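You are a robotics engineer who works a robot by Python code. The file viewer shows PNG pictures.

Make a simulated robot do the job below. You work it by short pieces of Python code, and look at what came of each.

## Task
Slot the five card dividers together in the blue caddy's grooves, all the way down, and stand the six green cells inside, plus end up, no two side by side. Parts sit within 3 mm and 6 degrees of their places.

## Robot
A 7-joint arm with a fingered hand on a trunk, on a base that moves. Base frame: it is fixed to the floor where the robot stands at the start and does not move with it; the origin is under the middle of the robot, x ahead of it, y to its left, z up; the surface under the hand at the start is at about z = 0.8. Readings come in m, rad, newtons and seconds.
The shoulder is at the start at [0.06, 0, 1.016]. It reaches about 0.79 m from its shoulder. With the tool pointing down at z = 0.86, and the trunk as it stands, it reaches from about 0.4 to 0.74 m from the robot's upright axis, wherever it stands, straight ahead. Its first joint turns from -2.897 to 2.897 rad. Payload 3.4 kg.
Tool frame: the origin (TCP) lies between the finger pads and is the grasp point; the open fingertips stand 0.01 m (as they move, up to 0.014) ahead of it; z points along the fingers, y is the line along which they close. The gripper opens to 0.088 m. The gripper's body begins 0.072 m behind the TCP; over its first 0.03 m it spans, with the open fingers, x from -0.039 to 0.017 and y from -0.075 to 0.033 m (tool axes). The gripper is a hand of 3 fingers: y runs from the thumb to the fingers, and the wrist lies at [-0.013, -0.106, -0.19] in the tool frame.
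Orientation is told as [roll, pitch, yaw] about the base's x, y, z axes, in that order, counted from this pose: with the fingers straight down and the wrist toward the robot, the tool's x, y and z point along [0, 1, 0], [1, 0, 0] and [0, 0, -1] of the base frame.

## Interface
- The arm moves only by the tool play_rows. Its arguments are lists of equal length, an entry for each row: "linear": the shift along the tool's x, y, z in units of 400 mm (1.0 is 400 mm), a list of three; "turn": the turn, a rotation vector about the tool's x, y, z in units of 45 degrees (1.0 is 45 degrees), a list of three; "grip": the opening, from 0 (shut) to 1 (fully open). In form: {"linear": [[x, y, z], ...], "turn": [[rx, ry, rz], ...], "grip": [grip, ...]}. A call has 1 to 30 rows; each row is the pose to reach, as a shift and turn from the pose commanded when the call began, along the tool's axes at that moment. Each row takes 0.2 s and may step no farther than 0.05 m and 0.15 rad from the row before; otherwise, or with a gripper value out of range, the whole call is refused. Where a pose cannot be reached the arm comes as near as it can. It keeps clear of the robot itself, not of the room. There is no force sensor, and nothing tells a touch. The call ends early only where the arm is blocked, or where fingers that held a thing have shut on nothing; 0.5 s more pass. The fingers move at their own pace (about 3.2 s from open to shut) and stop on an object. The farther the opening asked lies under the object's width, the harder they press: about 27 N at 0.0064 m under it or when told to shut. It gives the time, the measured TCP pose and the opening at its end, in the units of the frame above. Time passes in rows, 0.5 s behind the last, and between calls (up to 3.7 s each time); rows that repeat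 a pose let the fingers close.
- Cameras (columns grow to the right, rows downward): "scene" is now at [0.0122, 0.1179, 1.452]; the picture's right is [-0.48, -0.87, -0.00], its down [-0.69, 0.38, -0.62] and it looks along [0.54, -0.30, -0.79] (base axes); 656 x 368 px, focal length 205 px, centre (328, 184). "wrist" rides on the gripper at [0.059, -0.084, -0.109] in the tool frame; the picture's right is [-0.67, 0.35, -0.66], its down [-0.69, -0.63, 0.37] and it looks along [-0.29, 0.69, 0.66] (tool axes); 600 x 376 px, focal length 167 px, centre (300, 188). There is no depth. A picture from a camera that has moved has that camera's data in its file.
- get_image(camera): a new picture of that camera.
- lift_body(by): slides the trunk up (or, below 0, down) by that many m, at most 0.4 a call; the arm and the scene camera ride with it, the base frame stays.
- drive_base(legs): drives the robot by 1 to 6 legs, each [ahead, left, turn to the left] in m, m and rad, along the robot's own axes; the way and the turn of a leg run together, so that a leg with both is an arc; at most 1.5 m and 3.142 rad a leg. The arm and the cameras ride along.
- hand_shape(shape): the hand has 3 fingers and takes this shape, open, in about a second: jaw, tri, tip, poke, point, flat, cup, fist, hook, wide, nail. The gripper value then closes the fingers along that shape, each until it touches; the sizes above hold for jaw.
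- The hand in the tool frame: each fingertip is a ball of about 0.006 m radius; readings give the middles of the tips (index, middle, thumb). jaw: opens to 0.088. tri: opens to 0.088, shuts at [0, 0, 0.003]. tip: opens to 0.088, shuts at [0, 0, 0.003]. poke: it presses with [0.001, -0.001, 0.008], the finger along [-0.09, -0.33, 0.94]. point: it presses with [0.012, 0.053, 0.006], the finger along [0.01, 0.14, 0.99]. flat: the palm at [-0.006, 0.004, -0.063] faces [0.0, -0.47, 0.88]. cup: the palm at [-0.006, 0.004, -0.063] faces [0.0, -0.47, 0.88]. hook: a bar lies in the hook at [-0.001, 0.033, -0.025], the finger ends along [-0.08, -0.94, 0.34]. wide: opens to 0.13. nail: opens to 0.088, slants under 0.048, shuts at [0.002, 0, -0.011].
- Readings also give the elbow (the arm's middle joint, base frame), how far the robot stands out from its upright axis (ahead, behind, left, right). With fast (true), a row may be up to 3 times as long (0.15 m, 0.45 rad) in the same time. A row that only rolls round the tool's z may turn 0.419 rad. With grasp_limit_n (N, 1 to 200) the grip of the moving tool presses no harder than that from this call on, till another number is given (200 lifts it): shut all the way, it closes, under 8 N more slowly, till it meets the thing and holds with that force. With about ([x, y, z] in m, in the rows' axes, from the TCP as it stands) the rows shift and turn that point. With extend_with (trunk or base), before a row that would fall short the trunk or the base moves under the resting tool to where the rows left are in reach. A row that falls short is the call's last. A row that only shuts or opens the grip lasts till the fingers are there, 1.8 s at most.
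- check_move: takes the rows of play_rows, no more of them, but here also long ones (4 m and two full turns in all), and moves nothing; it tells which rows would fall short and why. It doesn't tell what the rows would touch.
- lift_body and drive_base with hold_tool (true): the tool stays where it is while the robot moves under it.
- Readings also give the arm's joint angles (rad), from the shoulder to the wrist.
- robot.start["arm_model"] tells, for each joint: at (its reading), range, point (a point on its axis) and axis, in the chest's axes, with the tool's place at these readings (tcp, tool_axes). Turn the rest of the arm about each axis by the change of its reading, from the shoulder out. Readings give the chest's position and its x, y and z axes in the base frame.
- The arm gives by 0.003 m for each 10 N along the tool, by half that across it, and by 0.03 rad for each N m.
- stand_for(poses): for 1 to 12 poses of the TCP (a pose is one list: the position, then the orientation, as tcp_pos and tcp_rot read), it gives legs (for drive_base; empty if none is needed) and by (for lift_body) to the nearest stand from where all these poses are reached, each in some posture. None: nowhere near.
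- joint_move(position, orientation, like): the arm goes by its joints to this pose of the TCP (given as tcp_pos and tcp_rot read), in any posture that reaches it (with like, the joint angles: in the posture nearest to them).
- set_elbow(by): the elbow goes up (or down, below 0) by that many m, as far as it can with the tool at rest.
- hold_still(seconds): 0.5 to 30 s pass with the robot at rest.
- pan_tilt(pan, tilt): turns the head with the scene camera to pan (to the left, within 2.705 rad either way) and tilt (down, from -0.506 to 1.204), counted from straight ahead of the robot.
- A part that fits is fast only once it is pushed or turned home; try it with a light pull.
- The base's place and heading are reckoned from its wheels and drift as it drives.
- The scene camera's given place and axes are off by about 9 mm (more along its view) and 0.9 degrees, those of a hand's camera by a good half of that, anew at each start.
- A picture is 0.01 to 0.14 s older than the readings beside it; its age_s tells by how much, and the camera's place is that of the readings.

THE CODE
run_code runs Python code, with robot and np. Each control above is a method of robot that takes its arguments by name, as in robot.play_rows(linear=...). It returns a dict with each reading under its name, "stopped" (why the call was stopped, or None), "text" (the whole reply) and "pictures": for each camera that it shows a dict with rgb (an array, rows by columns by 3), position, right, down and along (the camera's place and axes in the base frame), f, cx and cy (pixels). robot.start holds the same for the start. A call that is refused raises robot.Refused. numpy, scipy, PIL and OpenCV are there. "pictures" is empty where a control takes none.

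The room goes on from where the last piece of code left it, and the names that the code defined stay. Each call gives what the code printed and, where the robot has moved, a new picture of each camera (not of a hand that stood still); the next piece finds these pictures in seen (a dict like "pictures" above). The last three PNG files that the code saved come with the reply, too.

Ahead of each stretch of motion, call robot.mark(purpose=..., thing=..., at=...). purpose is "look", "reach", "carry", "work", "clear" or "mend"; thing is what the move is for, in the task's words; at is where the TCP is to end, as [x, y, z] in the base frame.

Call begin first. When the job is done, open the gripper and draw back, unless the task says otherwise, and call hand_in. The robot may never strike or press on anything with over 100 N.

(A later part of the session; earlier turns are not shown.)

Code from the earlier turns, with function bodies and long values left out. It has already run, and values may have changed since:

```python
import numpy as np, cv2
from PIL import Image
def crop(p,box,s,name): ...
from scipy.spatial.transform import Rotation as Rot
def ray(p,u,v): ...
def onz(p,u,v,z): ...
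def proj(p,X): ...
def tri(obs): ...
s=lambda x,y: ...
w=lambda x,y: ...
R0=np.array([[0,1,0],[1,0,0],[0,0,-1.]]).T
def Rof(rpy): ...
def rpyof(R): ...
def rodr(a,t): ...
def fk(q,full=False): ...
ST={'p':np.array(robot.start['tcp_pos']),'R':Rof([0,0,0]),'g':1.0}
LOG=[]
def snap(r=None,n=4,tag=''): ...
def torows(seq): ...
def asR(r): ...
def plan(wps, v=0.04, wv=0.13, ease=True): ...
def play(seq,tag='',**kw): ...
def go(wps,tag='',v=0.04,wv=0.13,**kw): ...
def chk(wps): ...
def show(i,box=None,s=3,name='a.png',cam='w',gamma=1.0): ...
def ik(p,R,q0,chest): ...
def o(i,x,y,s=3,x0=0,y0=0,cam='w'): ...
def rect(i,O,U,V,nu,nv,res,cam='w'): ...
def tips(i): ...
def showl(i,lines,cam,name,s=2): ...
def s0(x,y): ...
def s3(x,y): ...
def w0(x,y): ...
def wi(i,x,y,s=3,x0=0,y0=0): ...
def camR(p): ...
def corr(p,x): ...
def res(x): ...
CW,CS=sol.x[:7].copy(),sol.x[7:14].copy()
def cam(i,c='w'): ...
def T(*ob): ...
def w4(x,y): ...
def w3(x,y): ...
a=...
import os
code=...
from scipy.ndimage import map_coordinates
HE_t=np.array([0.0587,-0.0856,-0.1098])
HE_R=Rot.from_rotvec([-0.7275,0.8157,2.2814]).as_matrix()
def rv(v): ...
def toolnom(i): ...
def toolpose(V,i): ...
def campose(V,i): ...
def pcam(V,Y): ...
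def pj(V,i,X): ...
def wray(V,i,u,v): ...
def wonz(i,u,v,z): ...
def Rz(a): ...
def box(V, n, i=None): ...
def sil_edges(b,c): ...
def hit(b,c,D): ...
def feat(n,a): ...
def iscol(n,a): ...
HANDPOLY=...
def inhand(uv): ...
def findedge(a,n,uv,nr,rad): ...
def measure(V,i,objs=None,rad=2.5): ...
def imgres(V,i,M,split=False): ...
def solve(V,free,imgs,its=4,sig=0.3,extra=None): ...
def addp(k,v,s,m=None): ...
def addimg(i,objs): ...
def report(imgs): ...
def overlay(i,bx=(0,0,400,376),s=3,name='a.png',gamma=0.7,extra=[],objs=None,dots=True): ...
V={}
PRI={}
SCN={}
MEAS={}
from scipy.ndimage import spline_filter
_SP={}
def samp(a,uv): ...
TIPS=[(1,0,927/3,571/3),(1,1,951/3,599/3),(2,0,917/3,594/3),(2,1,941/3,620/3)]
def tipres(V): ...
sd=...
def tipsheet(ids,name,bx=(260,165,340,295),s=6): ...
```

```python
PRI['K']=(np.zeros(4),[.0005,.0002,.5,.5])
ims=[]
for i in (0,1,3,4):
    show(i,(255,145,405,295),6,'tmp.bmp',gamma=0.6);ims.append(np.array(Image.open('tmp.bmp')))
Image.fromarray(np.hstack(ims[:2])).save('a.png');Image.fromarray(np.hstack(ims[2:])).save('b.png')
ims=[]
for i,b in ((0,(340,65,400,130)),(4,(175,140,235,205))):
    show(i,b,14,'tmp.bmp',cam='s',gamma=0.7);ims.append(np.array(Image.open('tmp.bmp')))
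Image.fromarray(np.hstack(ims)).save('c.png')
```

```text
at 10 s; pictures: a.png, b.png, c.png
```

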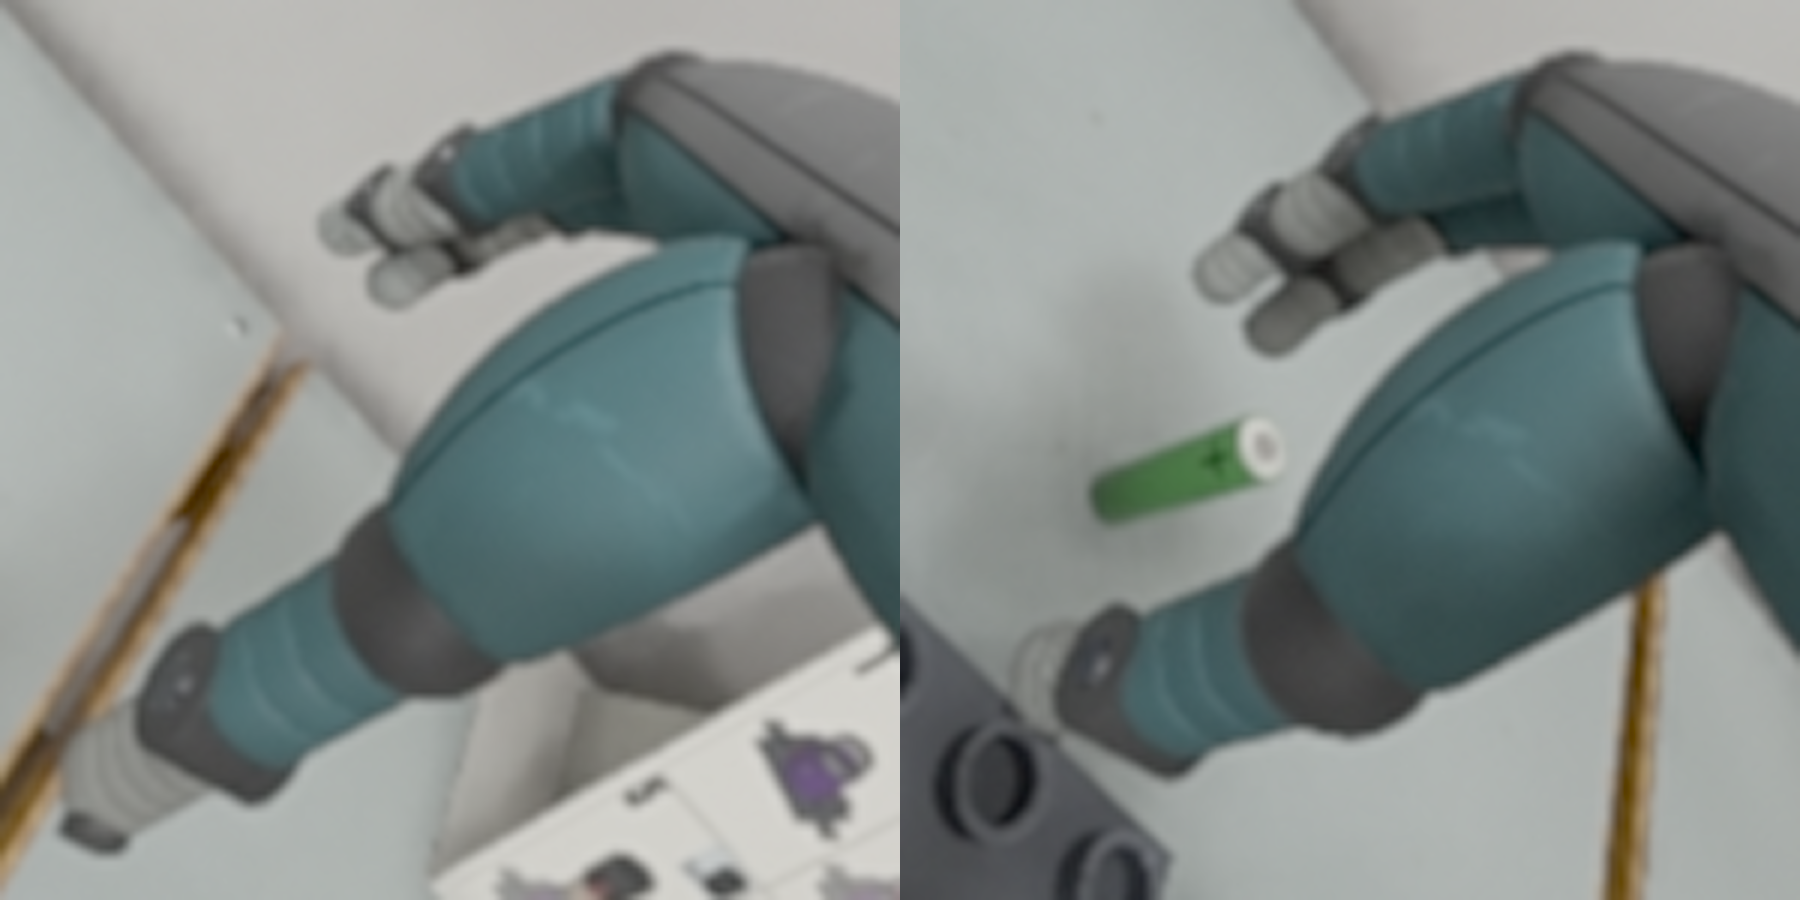

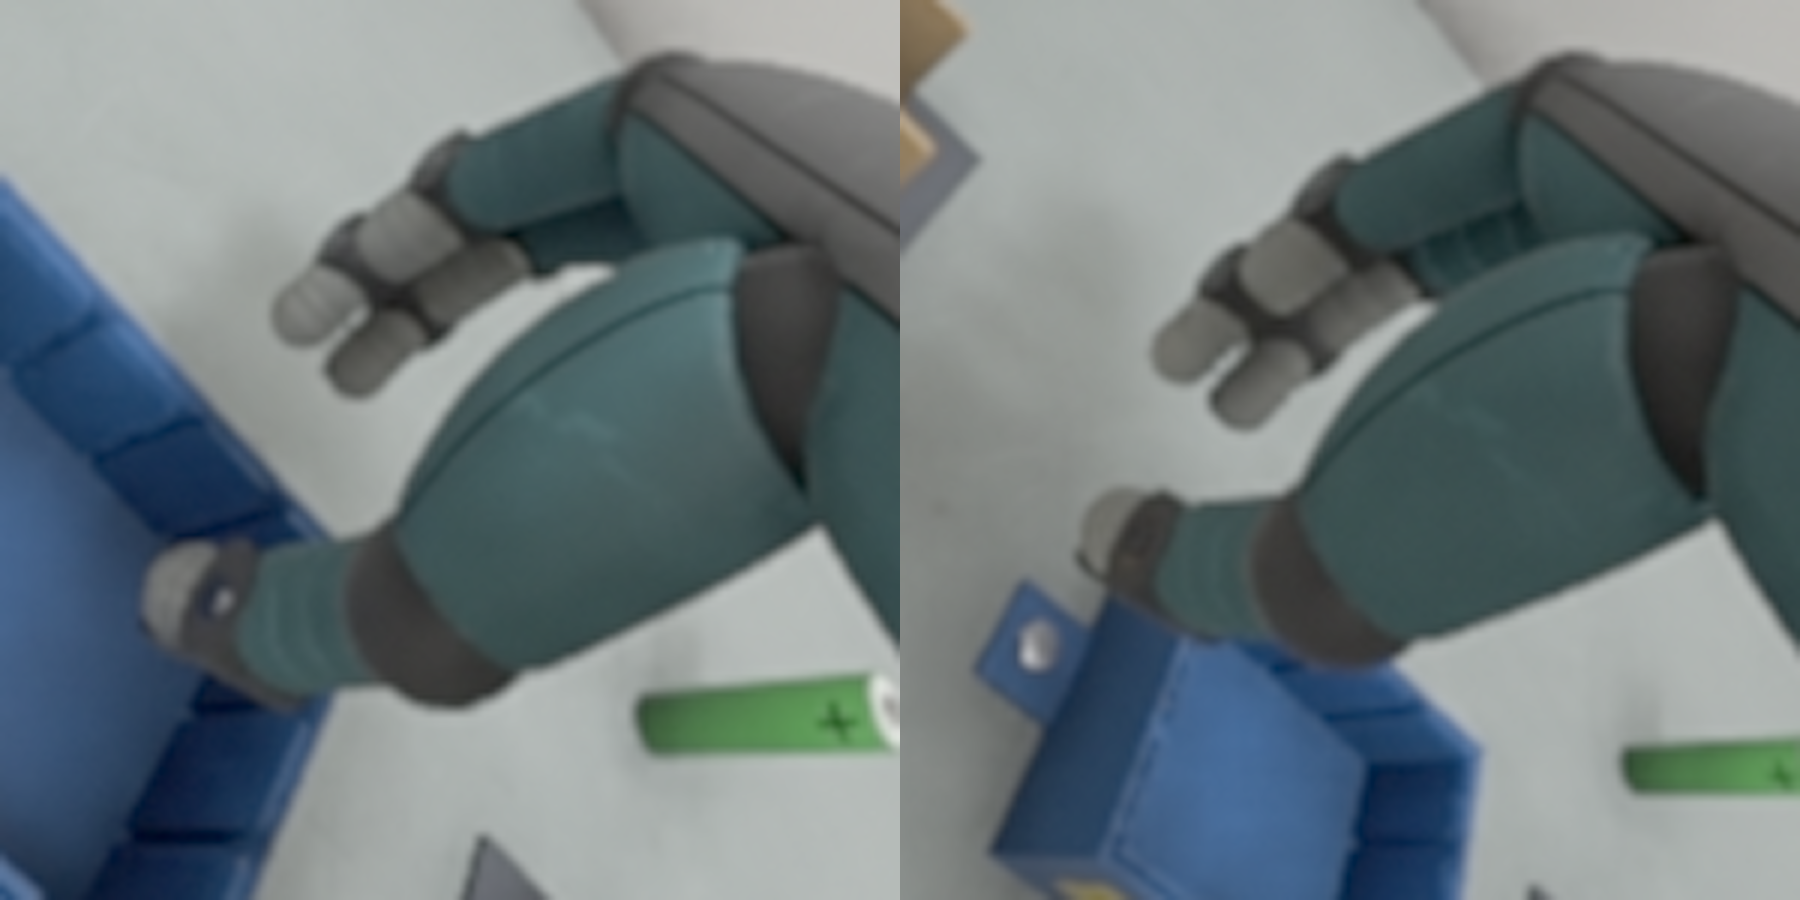

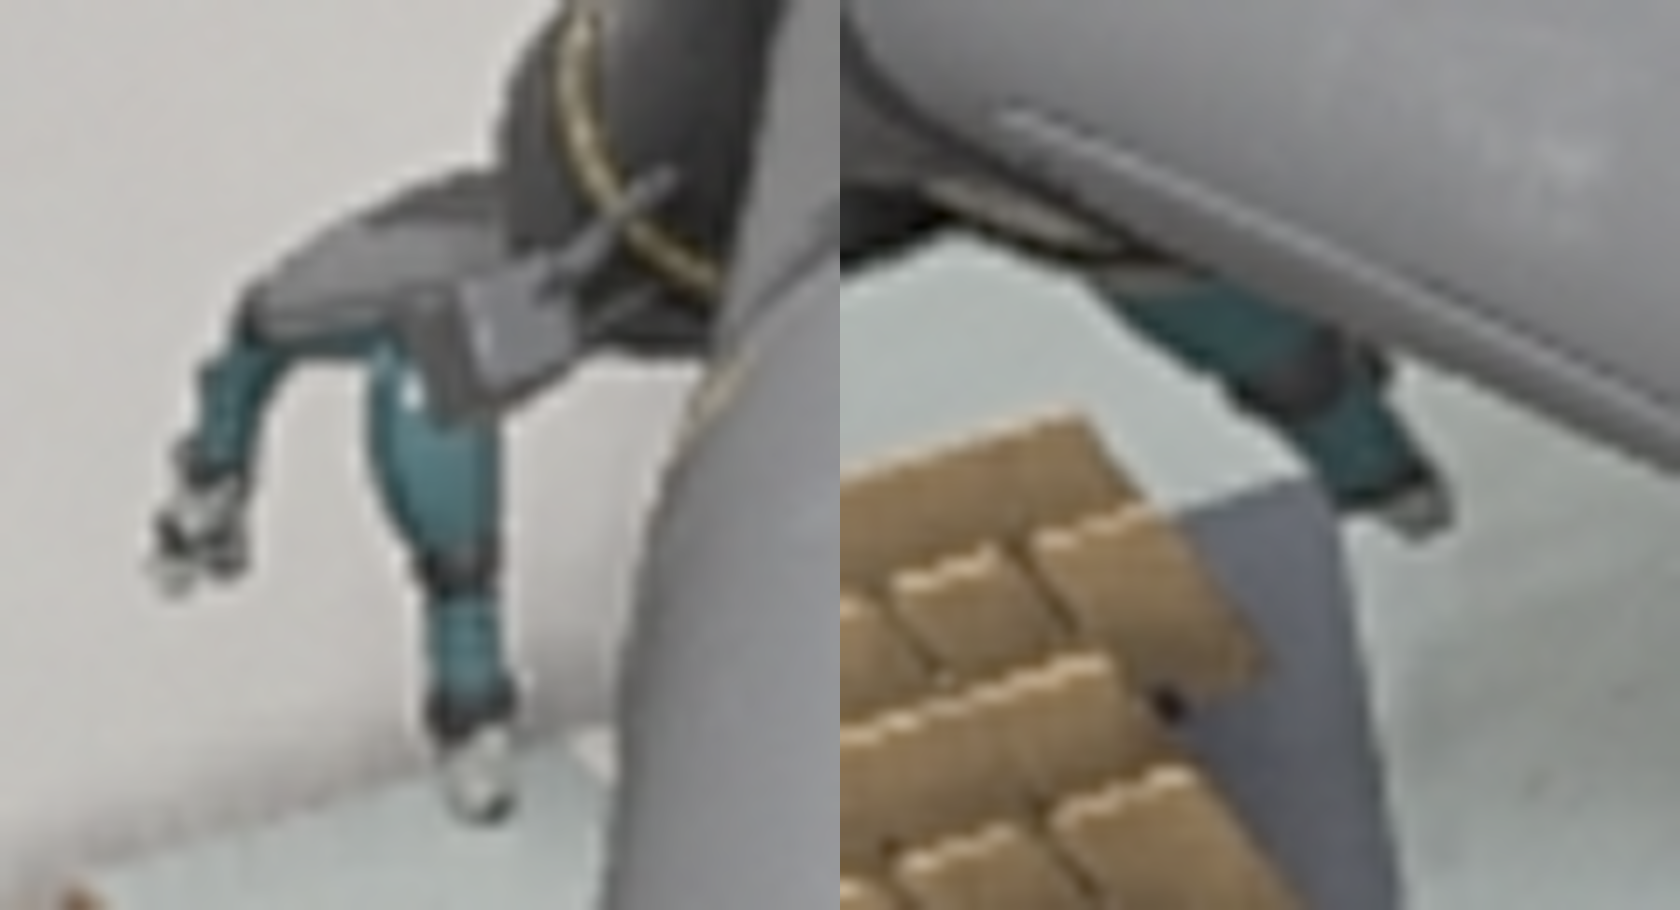

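```python
def tp(i,k,x,y,right=False): return (i,k,255+(x-(900 if right else 0))/6,145+y/6)
TIPS=[tp(0,0,347,226),tp(0,1,396,280),tp(1,0,1224,272,1),tp(1,1,1275,326,1),tp(3,0,304,314),tp(3,1,357,367),tp(4,0,1184,349,1),tp(4,1,1243,398,1),
      tp(0,2,115,786),tp(1,2,1058,678,1),tp(3,2,190,594),tp(4,2,1126,535,1)]
def refit(imgs=None,free=None,rads=(1.5,),rem=None,pr=True):
    imgs=list(SCN) if imgs is None else imgs;free=free or list(V)
    for rad in rads:
        for i in (imgs if rem is None else rem): MEAS[i]=measure(V,i,rad=rad)
        sd=solve(V,free,imgs,sig=0.3 if rad<3 else 1,extra=EXTRA)
    if pr:
        for k in free:
            if k[0]!='d' or k=='d%d'%imgs[-1]: print(k,np.round(V[k]*1e3,2),np.round(sd[k]*1e3,2))
    return sd
EXTRA=[(tipres,['he','K'])]
refit();print(tipres(V))
def topof(n,i=None):
    C,R,h=box(V,n,i);return C+R@[0,0,h[2]],R
top,Rk=topof('L1r');G=top+Rk@[0,0.0133,0];yaw=V['L1r'][2]
print(G)
robot.mark(purpose='reach',thing='first long card divider',at=(G+[0,0,-0.004]).tolist())
ST['g']=0.16
r=go([(G+[0.002,-0.03,0.035],None,None),(G+[0,0,0.02],[0,0,yaw],None,0.025)],'above L1')
```

```text
he [ -2.67   0.11   1.83   9.4  -12.09 -10.14] [0.3  0.47 1.01 2.02 1.41 1.48]
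K [  0.06  -0.07 120.41  23.04] [  0.49   0.18 281.53 363.1 ]
zt [799.51] [0.87]
bias [-367.23  -56.05 -100.45] [ 97.25 104.18 190.57]
cad [416.44  68.49 -73.91  76.74  99.24  38.97] [0.63 0.54 2.04 0.24 0.25 0.18]
lug [ 23.36 142.71   3.66] [0.27 0.36 0.35]
mat [440.69 266.66 -74.77 168.74 118.84   4.53] [0.73 0.64 2.18 0.54 0.37 0.51]
tray [ 402.47 -121.01  -74.     84.18  124.46    1.75] [0.74 0.6  2.03 0.33 0.39 0.33]
card [ 2.36 92.05 69.62 48.23] [0.17 0.52 0.51 0.46]
S1r [377.19 271.35 -70.9    0.5 ] [0.75 0.69 2.69 5.1 ]
L1r [408.96 268.91 -70.75   0.79] [0.73 0.66 2.55 2.4 ]
S2r [441.22 266.74 -69.23  -6.44] [0.74 0.65 3.08 3.17]
L2r [472.7  264.23 -66.35   1.69] [0.77 0.65 3.4  4.19]
S3r [506.03 262.32 -83.51 -26.14] [0.79 0.65 3.56 4.71]
d4 [-0.01  0.2  -0.18 -0.27 -1.12 -1.19] [0.37 0.36 0.32 0.95 1.1  0.87]
[ 0.648   0.8243 -0.3137 -0.4512  0.9683 -0.9006  0.8083  0.2809 -1.8273  0.465   0.2962  0.5292  0.1137  0.1747  0.1908 -0.6083 -1.773  -1.2353  0.5448
 -0.4679  0.651   1.024   0.2203  0.6732]
[0.4099 0.2822 0.8523]
#5 above L1 rows 4 t 10.8 pos [0.4094, 0.2815, 0.8711] rot [-0.005, 0.0, -0.074] w 0.0125 | err mm [-0.5 -0.7 -1.2] mrad [-5.   0.4 -3.3] stopped None
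   q [-0.419, 0.093, 0.466, 1.578, -0.618, 1.147, 1.11] tips [[0.0043, 0.0122, 0.003], [-0.0086, 0.0128, 0.003], [0.0003, -0.0134, 0.004]] chest [-0.001, 0.0002, 0.799] [0.0018, 0.0008, -0.002]
at 11 s; pictures: scene, wrist
```

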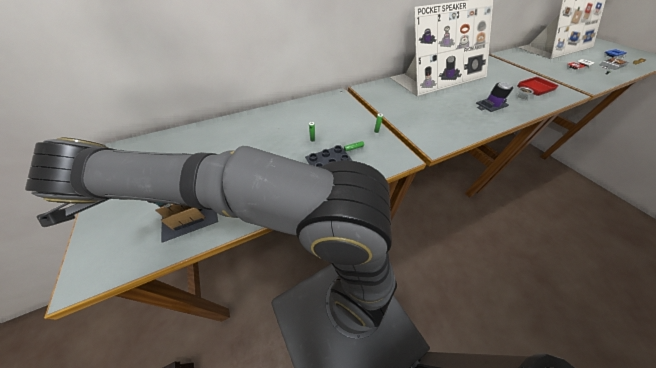

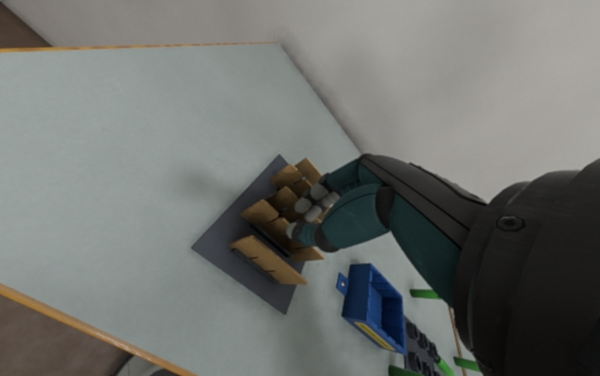

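```python
addimg(5,SCN[4])
refit(imgs=[5],free=['d5'],rads=(3,2))
refit();report(SCN)
overlay(5,(180,140,420,376),6,'a.png');tipsheet([4,5],'b.png')
print(toolpose(V,5)[0],rpyof(toolpose(V,5)[1]),ST['p'],rpyof(ST['R']))
```

```text
d5 [-0.93 -1.01  0.47  2.6   0.73  1.24] [0.06 0.05 0.12 0.55 0.8  0.42]
he [ -2.44  -0.07   1.75   8.05 -12.59  -9.28] [0.28 0.43 1.01 1.71 1.28 1.18]
K [  0.04   0.01 266.71  82.72] [  0.49   0.18 270.37 351.  ]
zt [799.31] [0.83]
bias [-443.75  -57.86  -44.54] [ 79.73  83.51 142.04]
cad [416.54  68.66 -75.23  76.82  99.3   39.19] [0.61 0.52 1.56 0.2  0.2  0.16]
lug [ 23.42 142.88   3.87] [0.23 0.29 0.31]
mat [441.28 267.1  -75.87 169.11 119.26   4.05] [0.65 0.56 1.63 0.44 0.28 0.33]
tray [ 402.18 -120.85  -75.53   84.13  124.39    2.03] [0.71 0.58 1.62 0.28 0.32 0.3 ]
card [ 2.26 92.37 69.71 48.59] [0.14 0.34 0.34 0.31]
S1r [377.47 271.88 -74.17   5.91] [0.65 0.59 1.99 4.17]
L1r [409.52 269.44 -73.74   2.16] [0.64 0.57 2.04 2.26]
S2r [441.71 267.14 -70.22  -4.2 ] [0.65 0.57 2.56 3.03]
L2r [473.4  264.66 -71.01   1.96] [0.67 0.56 2.76 4.  ]
S3r [506.52 262.6  -84.49 -23.64] [0.7  0.57 2.99 4.47]
d5 [-0.48 -0.34  0.46  1.61  0.42  0.73] [0.37 0.37 0.31 0.85 1.03 0.79]
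0 {'cad': (57, 0.05, 0.26), 'lug': (15, -0.04, 0.27), 'mat': (21, 0.08, 0.15), 'tray': (87, 0.04, 0.11)}
1 {'cad': (87, 0.06, 0.12), 'lug': (17, -0.23, 0.34), 'mat': (58, 0.03, 0.12), 'tray': (95, -0.01, 0.12), 'L2r': (14, -0.02, 0.11), 'S3r': (12, 0.0, 0.18)}
2 {'cad': (69, -0.08, 0.16), 'lug': (21, 0.07, 0.11), 'mat': (86, -0.03, 0.1), 'tray': (51, -0.04, 0.17), 'L1r': (31, -0.02, 0.09), 'S2r': (27, -0.0, 0.09), 'L2r': (12, 0.03, 0.18), 'S3r': (31, -0.04, 0.18)}
3 {'cad': (69, 0.02, 0.17), 'lug': (21, 0.06, 0.09), 'mat': (85, -0.02, 0.12), 'tray': (50, 0.01, 0.15), 'L1r': (31, -0.03, 0.1), 'S2r': (26, 0.02, 0.11), 'L2r': (12, 0.1, 0.19), 'S3r': (31, -0.05, 0.17)}
4 {'cad': (30, -0.0, 0.17), 'lug': (7, 0.2, 0.3), 'mat': (157, 0.0, 0.1), 'tray': (33, -0.03, 0.21), 'S1r': (47, -0.01, 0.13), 'L1r': (46, -0.03, 0.15), 'S2r': (15, -0.1, 0.22), 'L2r': (25, -0.01, 0.28), 'S3r': (30, 0.21, 0.38)}
5 {'cad': (47, 0.03, 0.38), 'lug': (6, 0.26, 0.5), 'mat': (94, 0.04, 0.13), 'tray': (18, -0.14, 0.24), 'S1r': (36, -0.07, 0.17), 'L1r': (7, -0.03, 0.06), 'S2r': (5, 0.09, 0.49), 'L2r': (7, -0.03, 0.05), 'S3r': (9, 0.12, 0.17)}
[0.4092 0.2815 0.8719] [-0.0029 -0.0007 -0.0729] [0.4099 0.2822 0.8723] [ 0.      0.     -0.0707]
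at 11 s; pictures: a.png, b.png
```

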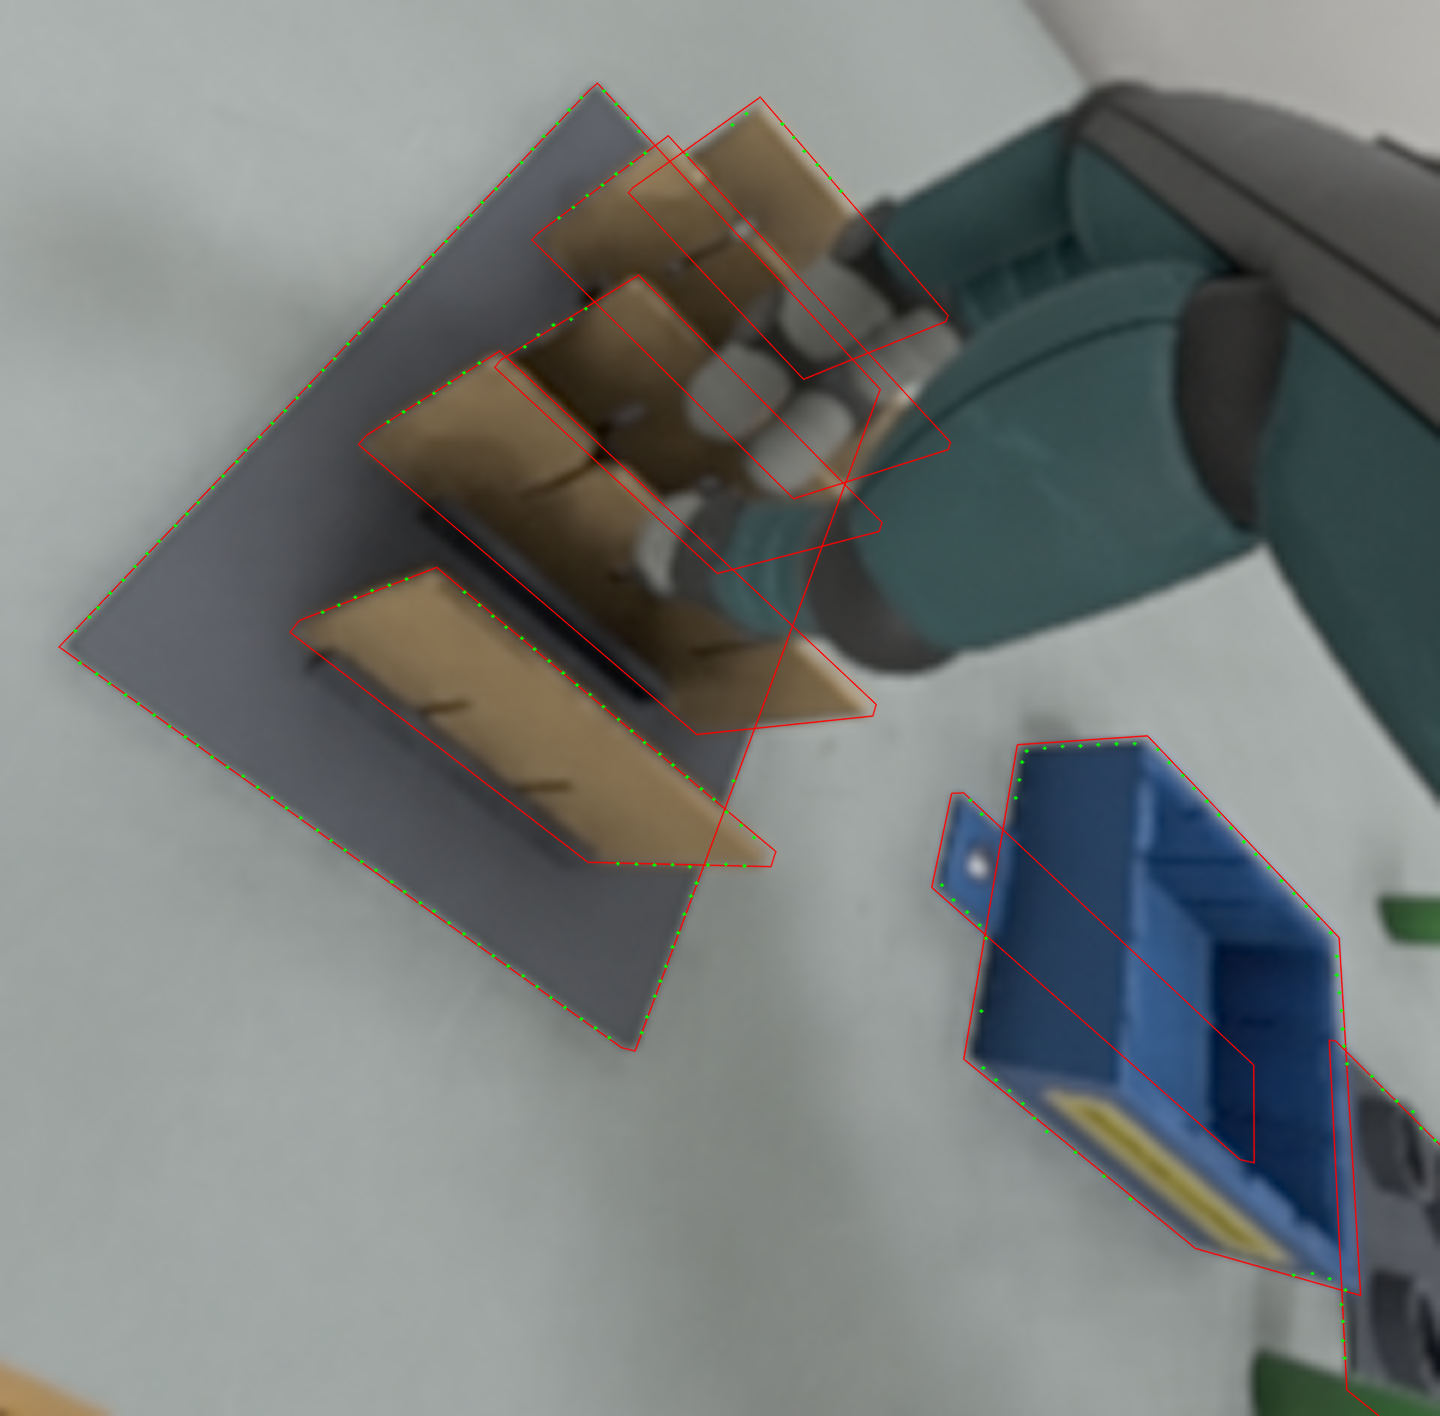

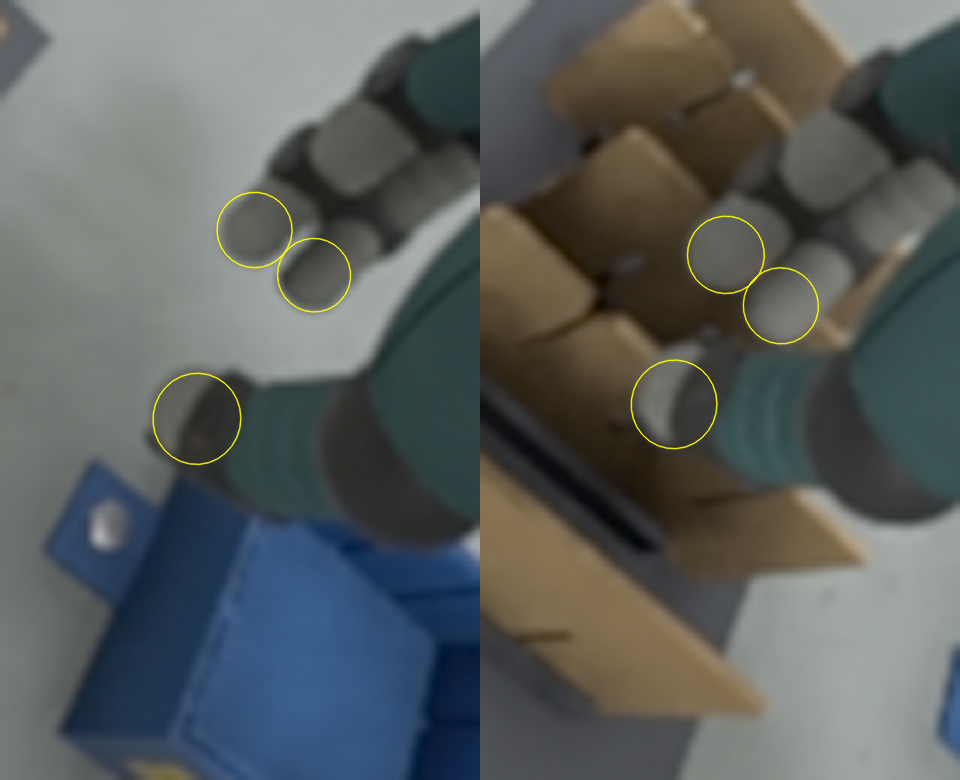

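```python
top,Rk=topof('L1r');G=top+Rk@[0,0.0133,0]+[0.0003,0.0004,-0.0045];yaw=V['L1r'][2]
seq=plan([(G,[0,0,yaw],None)],v=0.009)
seq.append((G,seq[-1][1],0.0))
r=play(seq,'grasp L1')
addimg(6,SCN[4]);refit(imgs=[6],free=['d6'],rads=(3,2))
overlay(6,(220,140,400,320),7,'a.png')
print(toolpose(V,6)[0],rpyof(toolpose(V,6)[1]),ST['p'],rpyof(ST['R']))
```

```text
#6 grasp L1 rows 4 t 13.0 pos [0.41, 0.2844, 0.8462] rot [-0.002, -0.001, -0.072] w 0.0001 | err mm [-0.9  1.3 -1.3] mrad [-2.1 -0.9  1.7] stopped None
   q [-0.422, 0.103, 0.463, 1.648, -0.644, 1.082, 1.162] tips [[0.0046, 0.0048, 0.0032], [-0.0109, 0.006, 0.0033], [0.0001, -0.0036, 0.002]] chest [-0.001, 0.0002, 0.799] [0.0018, 0.0008, -0.002]
d6 [-0.03 -0.28  0.55  0.52  0.88  1.28] [0.05 0.04 0.12 0.55 0.9  0.39]
[0.41   0.2837 0.8469] [-0.0014 -0.0009 -0.0712] [0.4109 0.2831 0.8475] [ 0.      0.     -0.0737]
at 13 s; pictures: scene, wrist, a.png
```

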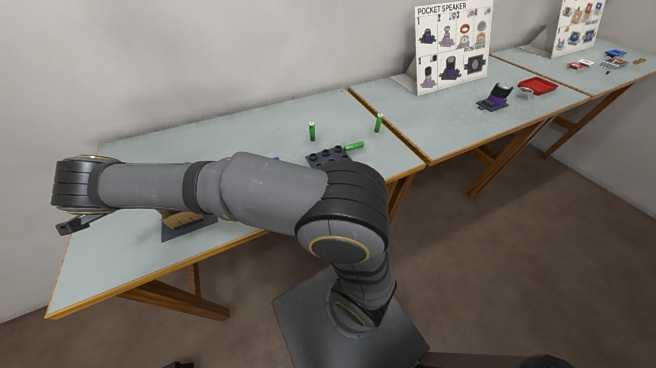

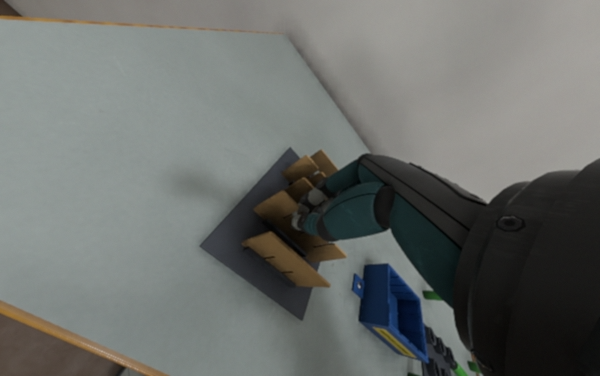

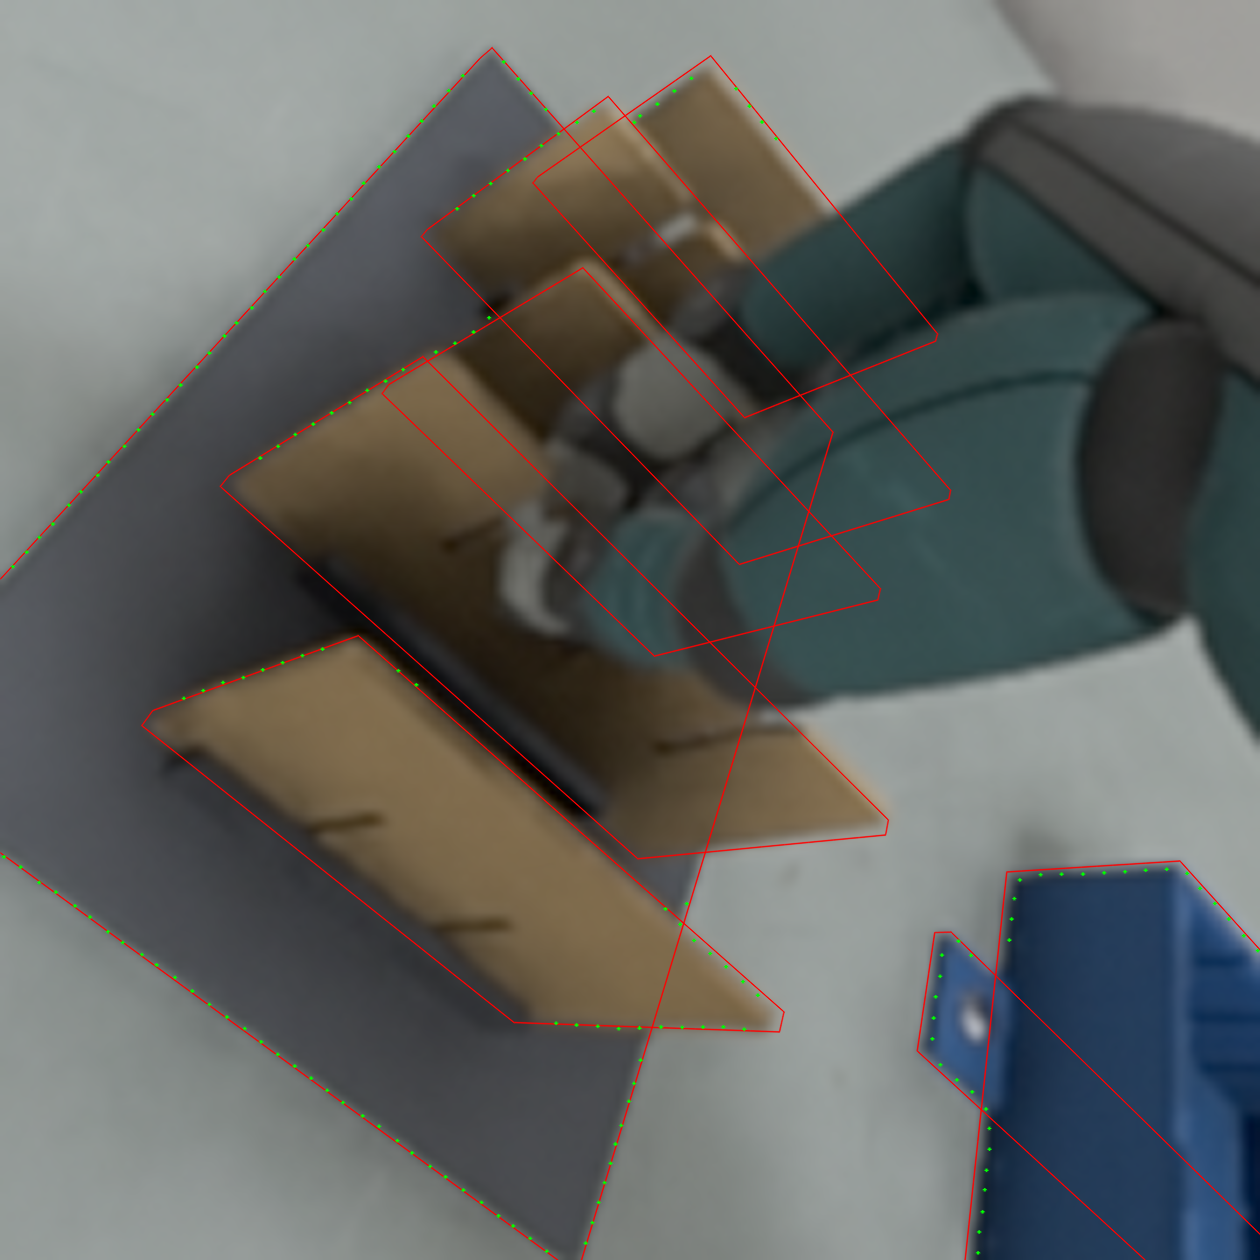

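```python
def cadpt(x,y,z):
    c=V['cad'];return np.array([c[0],c[1],V['zt'][0]])+Rz(c[2])@[x,y,z]
p0=ST['p'].copy();tgt=cadpt(0.0113-0.0012,0.014,0.039+0.009+0.0435);cy=V['cad'][2]
robot.mark(purpose='carry',thing='first long card divider',at=cadpt(0.0101,0.014,0.047).tolist())
r=go([(p0+[0,0,0.018],None,None,0.009),(p0+[-0.001,-0.02,0.052],None,None,0.02),(tgt+[-0.003,0.04,0.012],[0,0,cy],None,0.04),(tgt,None,None,0.02)],'L1 above caddy')
BASE=['cad','lug','mat','tray']
addp('L1h',[0.0015,-0.014,0.005,0,0,0],[.001,.003,.003,.05,.1,.05])
addimg(7,BASE+['S1r','S2r','L2r','S3r','L1h'])
overlay(7,(180,150,400,376),6,'a.png');show(7,(180,150,400,376),6,'b.png',gamma=0.7)
```

```text
#7 L1 above caddy rows 11 t 15.7 pos [0.4266, 0.0811, 0.8907] rot [-0.001, -0.001, -0.072] w 0.0001 | err mm [-1.1 -0.8 -0.1] mrad [-1.1 -0.9  3.2] stopped None
   q [-0.197, -0.284, 0.068, 1.894, -0.232, 0.929, 0.422] tips [[0.0046, 0.0048, 0.0032], [-0.0093, 0.0049, 0.0026], [0.0001, -0.0036, 0.002]] chest [-0.001, 0.0, 0.799] [0.0018, 0.0008, -0.002]
at 16 s; pictures: scene, wrist, a.png, b.png
```

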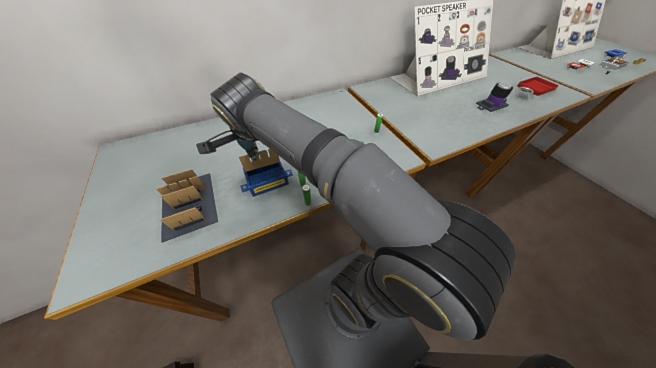

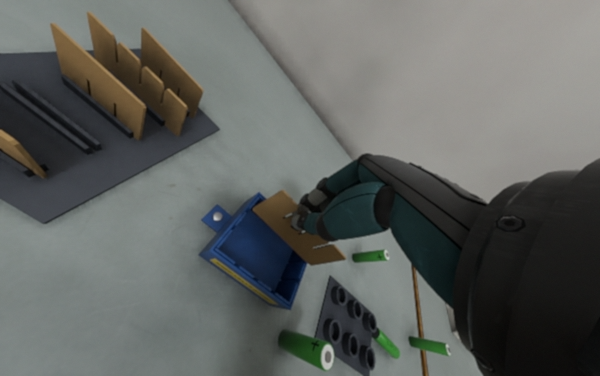

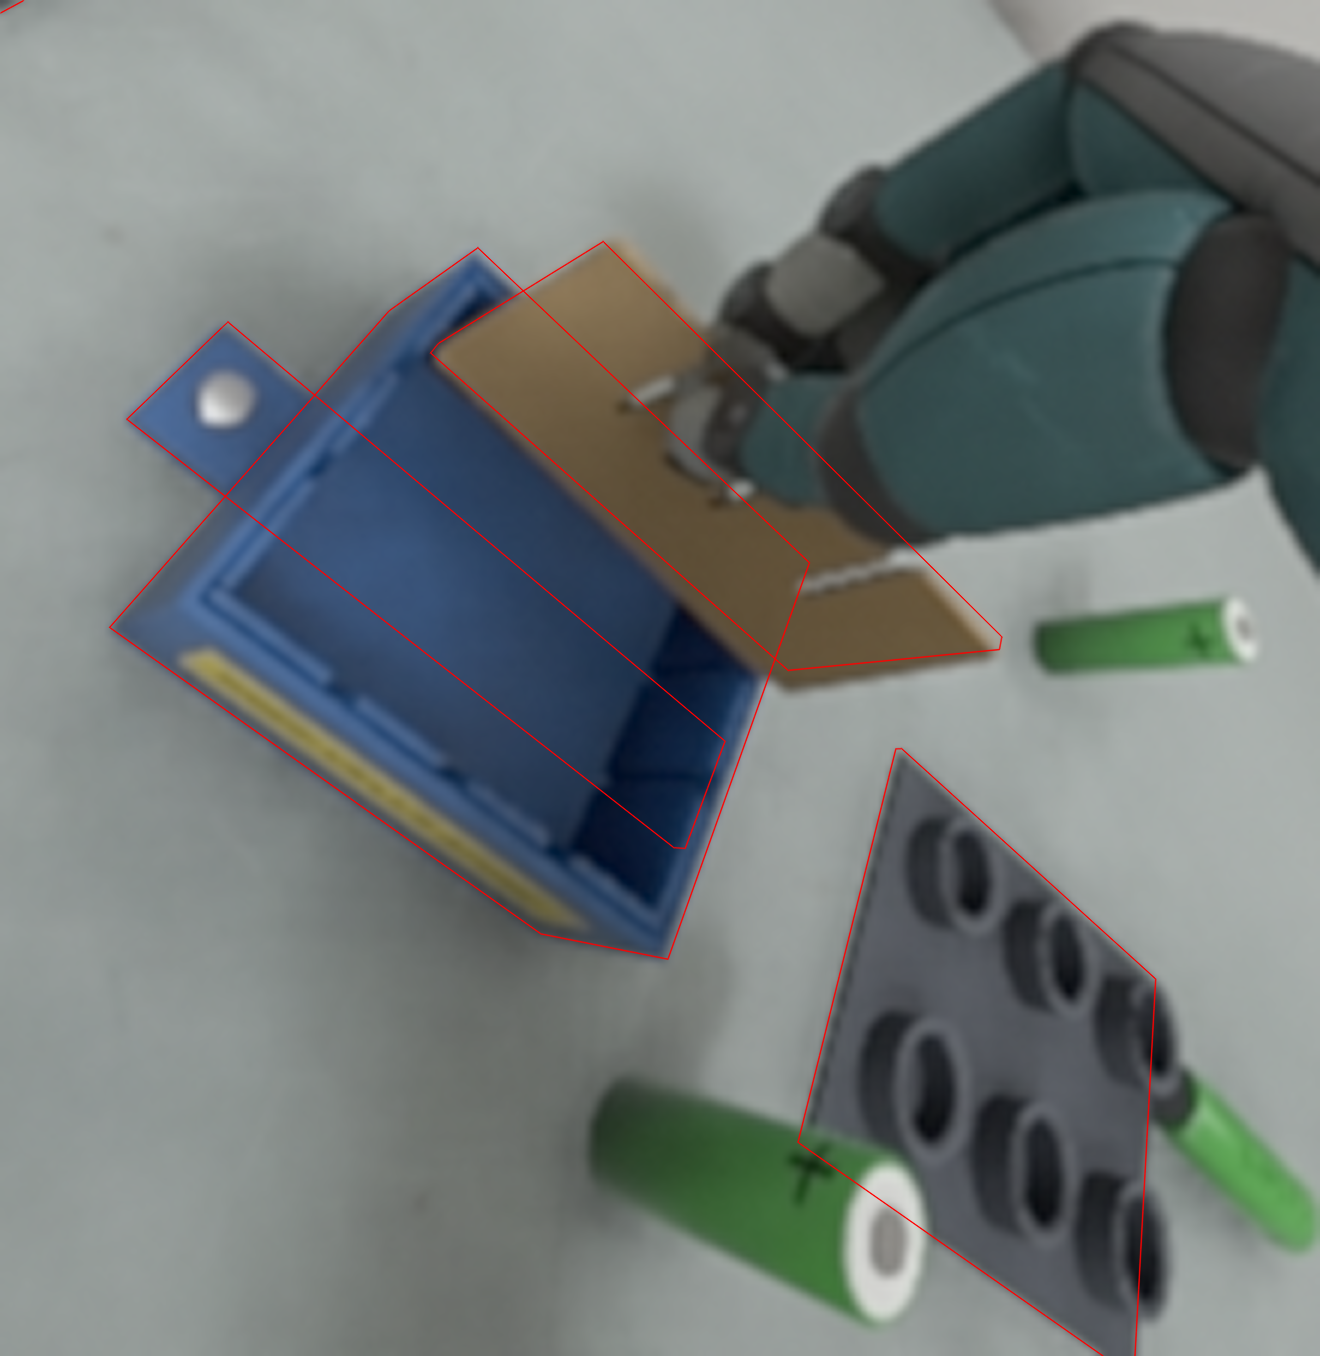

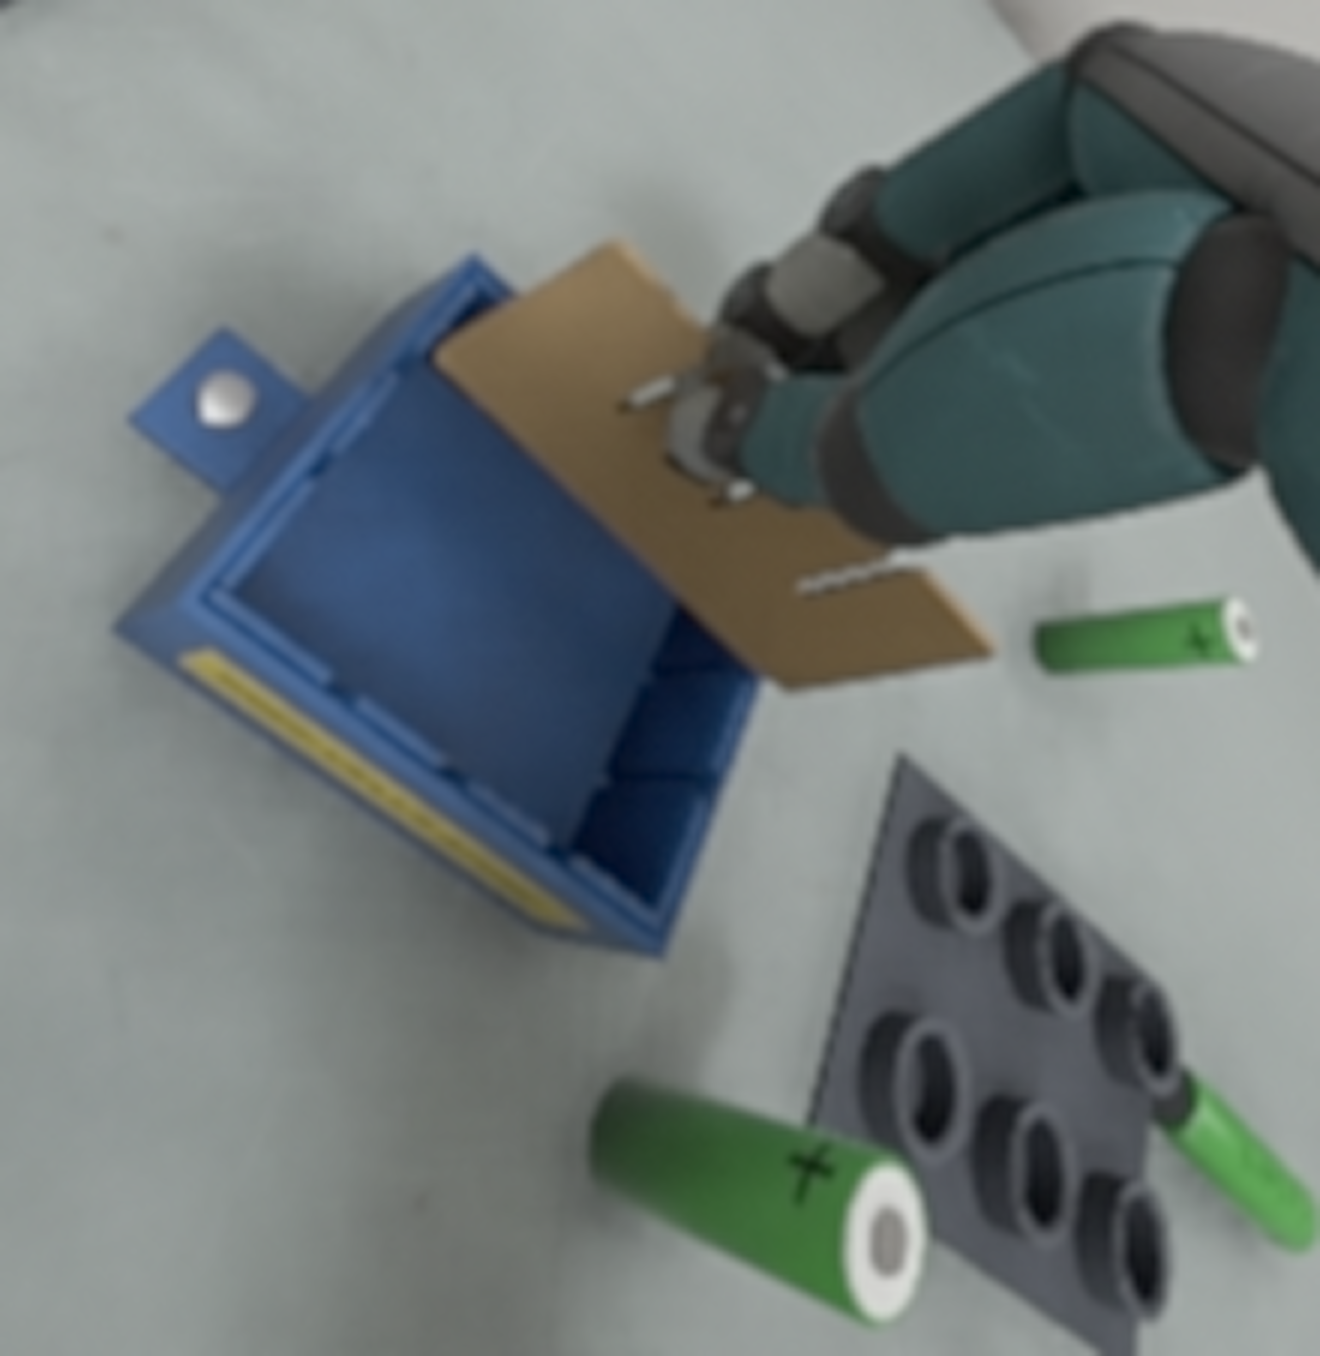

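```python
GAM=1.0;MODE='chroma'
_tz=getattr(np,'trapezoid',None) or np.trapz
def findedge(a,n,uv,nr,rad):
    ss=np.arange(-rad-3,rad+3.01,0.25);prof=samp(a,uv[:,None,:]+ss[None,:,None]*nr[:,None,:]);F=feat(n,prof)
    lin=255*(np.clip(prof,0,255)/255)**GAM;FL=feat(n,lin)
    g=F[:,:-4]-F[:,4:];g[:,:10]=-1e9;g[:,-10:]=-1e9;k=g.argmax(1)+2;off=np.full(len(uv),np.nan)
    for m in range(len(uv)):
        kk=k[m]
        if kk<=12 or kk>=len(ss)-13: continue
        fi,fo=F[m,kk-8],F[m,kk+8];ci,co=prof[m,kk-8],prof[m,kk+11]
        if fi-fo<14 or not iscol(n,ci) or iscol(n,co): continue
        if n in('cad','lug','mat','tray') and not iscol('table',co): continue
        if MODE=='chroma': f=FL[m,kk-8:kk+9]
        else: f=lin[m,kk-8:kk+9]@(lin[m,kk-8]-lin[m,kk+8])
        off[m]=ss[kk-8]+_tz(np.clip((f-f[-1])/(f[0]-f[-1]),-.1,1.1),dx=0.25)
    return off
HP_OPEN=HANDPOLY.copy()
HP_SHUT=np.array([(288,222),(294,208),(298,193),(318,175),(330,162),(365,150),(480,190),(500,170),(600,150),(600,376),(455,376),(450,300),(388,234),(335,243),(310,238),(292,232)],np.float32)
_measure=measure
def measure(V,i,objs=None,rad=2.5):
    global HANDPOLY
    HANDPOLY=HP_SHUT if LOG[i]['r']['width']<0.005 else HP_OPEN if LOG[i]['r']['width']>0.02 else HP_SHUT+np.array([(-3,6)]+[(0,0)]*10+[(0,4),(0,12),(0,12),(-4,12)],np.float32)
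    return _measure(V,i,objs,rad)
SCN[6]=BASE+['S1r','S2r','L2r','S3r']
refit(imgs=[7],free=['d7','L1h'],rads=(5,4,3,2),pr=False)
import copy
Vs=copy.deepcopy(V)
for GAM,MODE in [(1,'chroma'),(2.2,'chroma'),(1,'proj'),(1.5,'proj'),(2.2,'proj')]:
    refit(pr=False,rads=(1.5,))
    rr=np.concatenate([imgres(V,i,MEAS[i]) for i in SCN])
    print(GAM,MODE,len(rr),round(1.48*np.median(np.abs(rr)),3),round(np.mean(np.minimum(np.abs(rr),1)),3),V['bias'],V['cad']*1e3,V['card']*1e3,V['mat'][5]*1e3,V['zt'],V['L1h']*1e3)
a=LOG[7]['w']['avg']
print(np.round(a[255:272,325]).T);print(np.round(a[190:205,273]).T);print(np.round(a[215:232,262]).T);print(np.round(a[236,200:218]).T)
```

```text
Traceback (most recent call last):
  File "code22", line 30, in <module>
    refit(pr=False,rads=(1.5,))
    ~~~~~^^^^^^^^^^^^^^^^^^^^^^
  File "code18", line 8, in refit
    for i in (imgs if rem is None else rem): MEAS[i]=measure(V,i,rad=rad)
                                                     ~~~~~~~^^^^^^^^^^^^^
  File "code22", line 23, in measure
    HANDPOLY=HP_SHUT if LOG[i]['r']['width']<0.005 else HP_OPEN if LOG[i]['r']['width']>0.02 else HP_SHUT+np.array([(-3,6)]+[(0,0)]*10+[(0,4),(0,12),(0,12),(-4,12)],np.float32)
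                                                                                                  ~~~~~~~^~~~~~~~~~~~~~~~~~~~~~~~~~~~~~~~~~~~~~~~~~~~~~~~~~~~~~~~~~~~~~~~~~~~~~~
ValueError: operands could not be broadcast together with shapes (16,2) (15,2)
at 16 s; pictures: none, as the robot has not moved
```

```python
HP_MID=HP_SHUT+np.array([(-3,6)]+[(0,0)]*11+[(0,4),(0,12),(0,12),(-4,12)],np.float32)
def measure(V,i,objs=None,rad=2.5):
    global HANDPOLY
    HANDPOLY=HP_SHUT if LOG[i]['r']['width']<0.005 else HP_OPEN if LOG[i]['r']['width']>0.02 else HP_MID
    return _measure(V,i,objs,rad)
for GAM,MODE in [(1,'chroma'),(2.2,'chroma'),(1,'proj'),(1.5,'proj'),(2.2,'proj')]:
    refit(pr=False,rads=(1.5,))
    rr=np.concatenate([imgres(V,i,MEAS[i]) for i in SCN])
    print(GAM,MODE,len(rr),round(1.48*np.median(np.abs(rr)),3),round(np.mean(np.minimum(np.abs(rr),1)),3),V['bias'],V['cad']*1e3,V['card']*1e3,V['mat'][5]*1e3,V['zt'],V['L1h']*1e3)
a=LOG[7]['w']['avg']
print(np.round(a[255:272,325]).T);print(np.round(a[190:205,273]).T);print(np.round(a[215:232,262]).T);print(np.round(a[236,200:218]).T)
```

```text
1 chroma 2358 0.14 0.138 [-0.348  -0.1324  0.018 ] [416.2858  68.8787 -76.104   76.6273  98.9214  39.1844] [ 2.2399 92.2746 69.8204 48.4457] 3.640186211863308 [0.7995] [  2.1451 -14.9102   5.2998  24.6543  81.7183 -27.7054]
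2.2 chroma 2371 0.144 0.168 [0.4029 0.0499 0.0322] [415.742   68.9702 -75.9133  75.7313  98.167   39.6564] [ 1.9717 92.2943 69.8342 49.079 ] 2.9185541477076073 [0.8001] [  1.627  -14.3719   7.0762   9.317   81.7077 -35.8772]
1 proj 2385 0.128 0.132 [-0.3117 -0.1415  0.0777] [416.4466  68.5092 -76.6433  76.9556  99.4725  38.2819] [ 2.3259 92.0987 69.5655 48.1573] 2.9636272084373196 [0.7995] [  2.0434 -14.7758   4.3958  12.6872  66.7498 -43.0418]
1.5 proj 2383 0.123 0.123 [-0.2061 -0.0746  0.1232] [416.373   68.5343 -76.7782  76.9546  99.5382  38.221 ] [ 2.2353 92.0533 69.5376 48.0772] 2.9586639555558603 [0.7996] [  2.0898 -14.6933   4.4648   6.4248  66.6794 -46.4835]
2.2 proj 2377 0.12 0.12 [-0.0659  0.0144  0.1308] [416.3642  68.4938 -76.5176  76.9005  99.5254  38.1649] [ 2.1225 92.1181 69.5886 48.2161] 2.864069694125654 [0.7997] [  2.0576 -14.6521   4.6167   1.4383  63.1305 -49.4847]
[[ 68.  68.  68.  68.  68.  66.  63.  72. 103. 128. 132. 130. 130. 130. 130. 130. 130.]
 [ 53.  54.  54.  53.  52.  53.  51.  66. 103. 133. 139. 138. 138. 139. 139. 138. 138.]
 [ 32.  32.  32.  32.  32.  33.  34.  54.  96. 129. 136. 135. 134. 135. 135. 134. 135.]]
[[130. 130. 131. 133. 127. 110. 104. 107. 109. 108. 106. 104. 102. 100.  98.]
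 [138. 138. 137. 136. 125. 100.  88.  87.  87.  86.  84.  83.  81.  80.  78.]
 [134. 133. 133. 131. 116.  85.  65.  59.  57.  56.  54.  53.  52.  52.  50.]]
[[80. 80. 79. 70. 54. 34. 23. 20. 20. 18. 18. 19. 19. 19. 20. 20. 20.]
 [63. 63. 63. 58. 46. 33. 28. 30. 32. 32. 31. 33. 33. 34. 35. 34. 35.]
 [41. 42. 44. 44. 41. 38. 42. 50. 54. 55. 55. 56. 57. 58. 59. 58. 59.]]
[[114. 111. 109. 107. 106. 104. 101.  98.  95.  93.  91.  89.  88.  82.  63.  51.  48.  46.]
 [123. 120. 118. 116. 115. 112. 109. 105. 102.  99.  97.  96.  96.  89.  72.  60.  58.  58.]
 [121. 117. 115. 114. 113. 110. 108. 104. 101.  98.  97.  96.  97.  94.  80.  74.  76.  78.]]
at 16 s; pictures: none, as the robot has not moved
```

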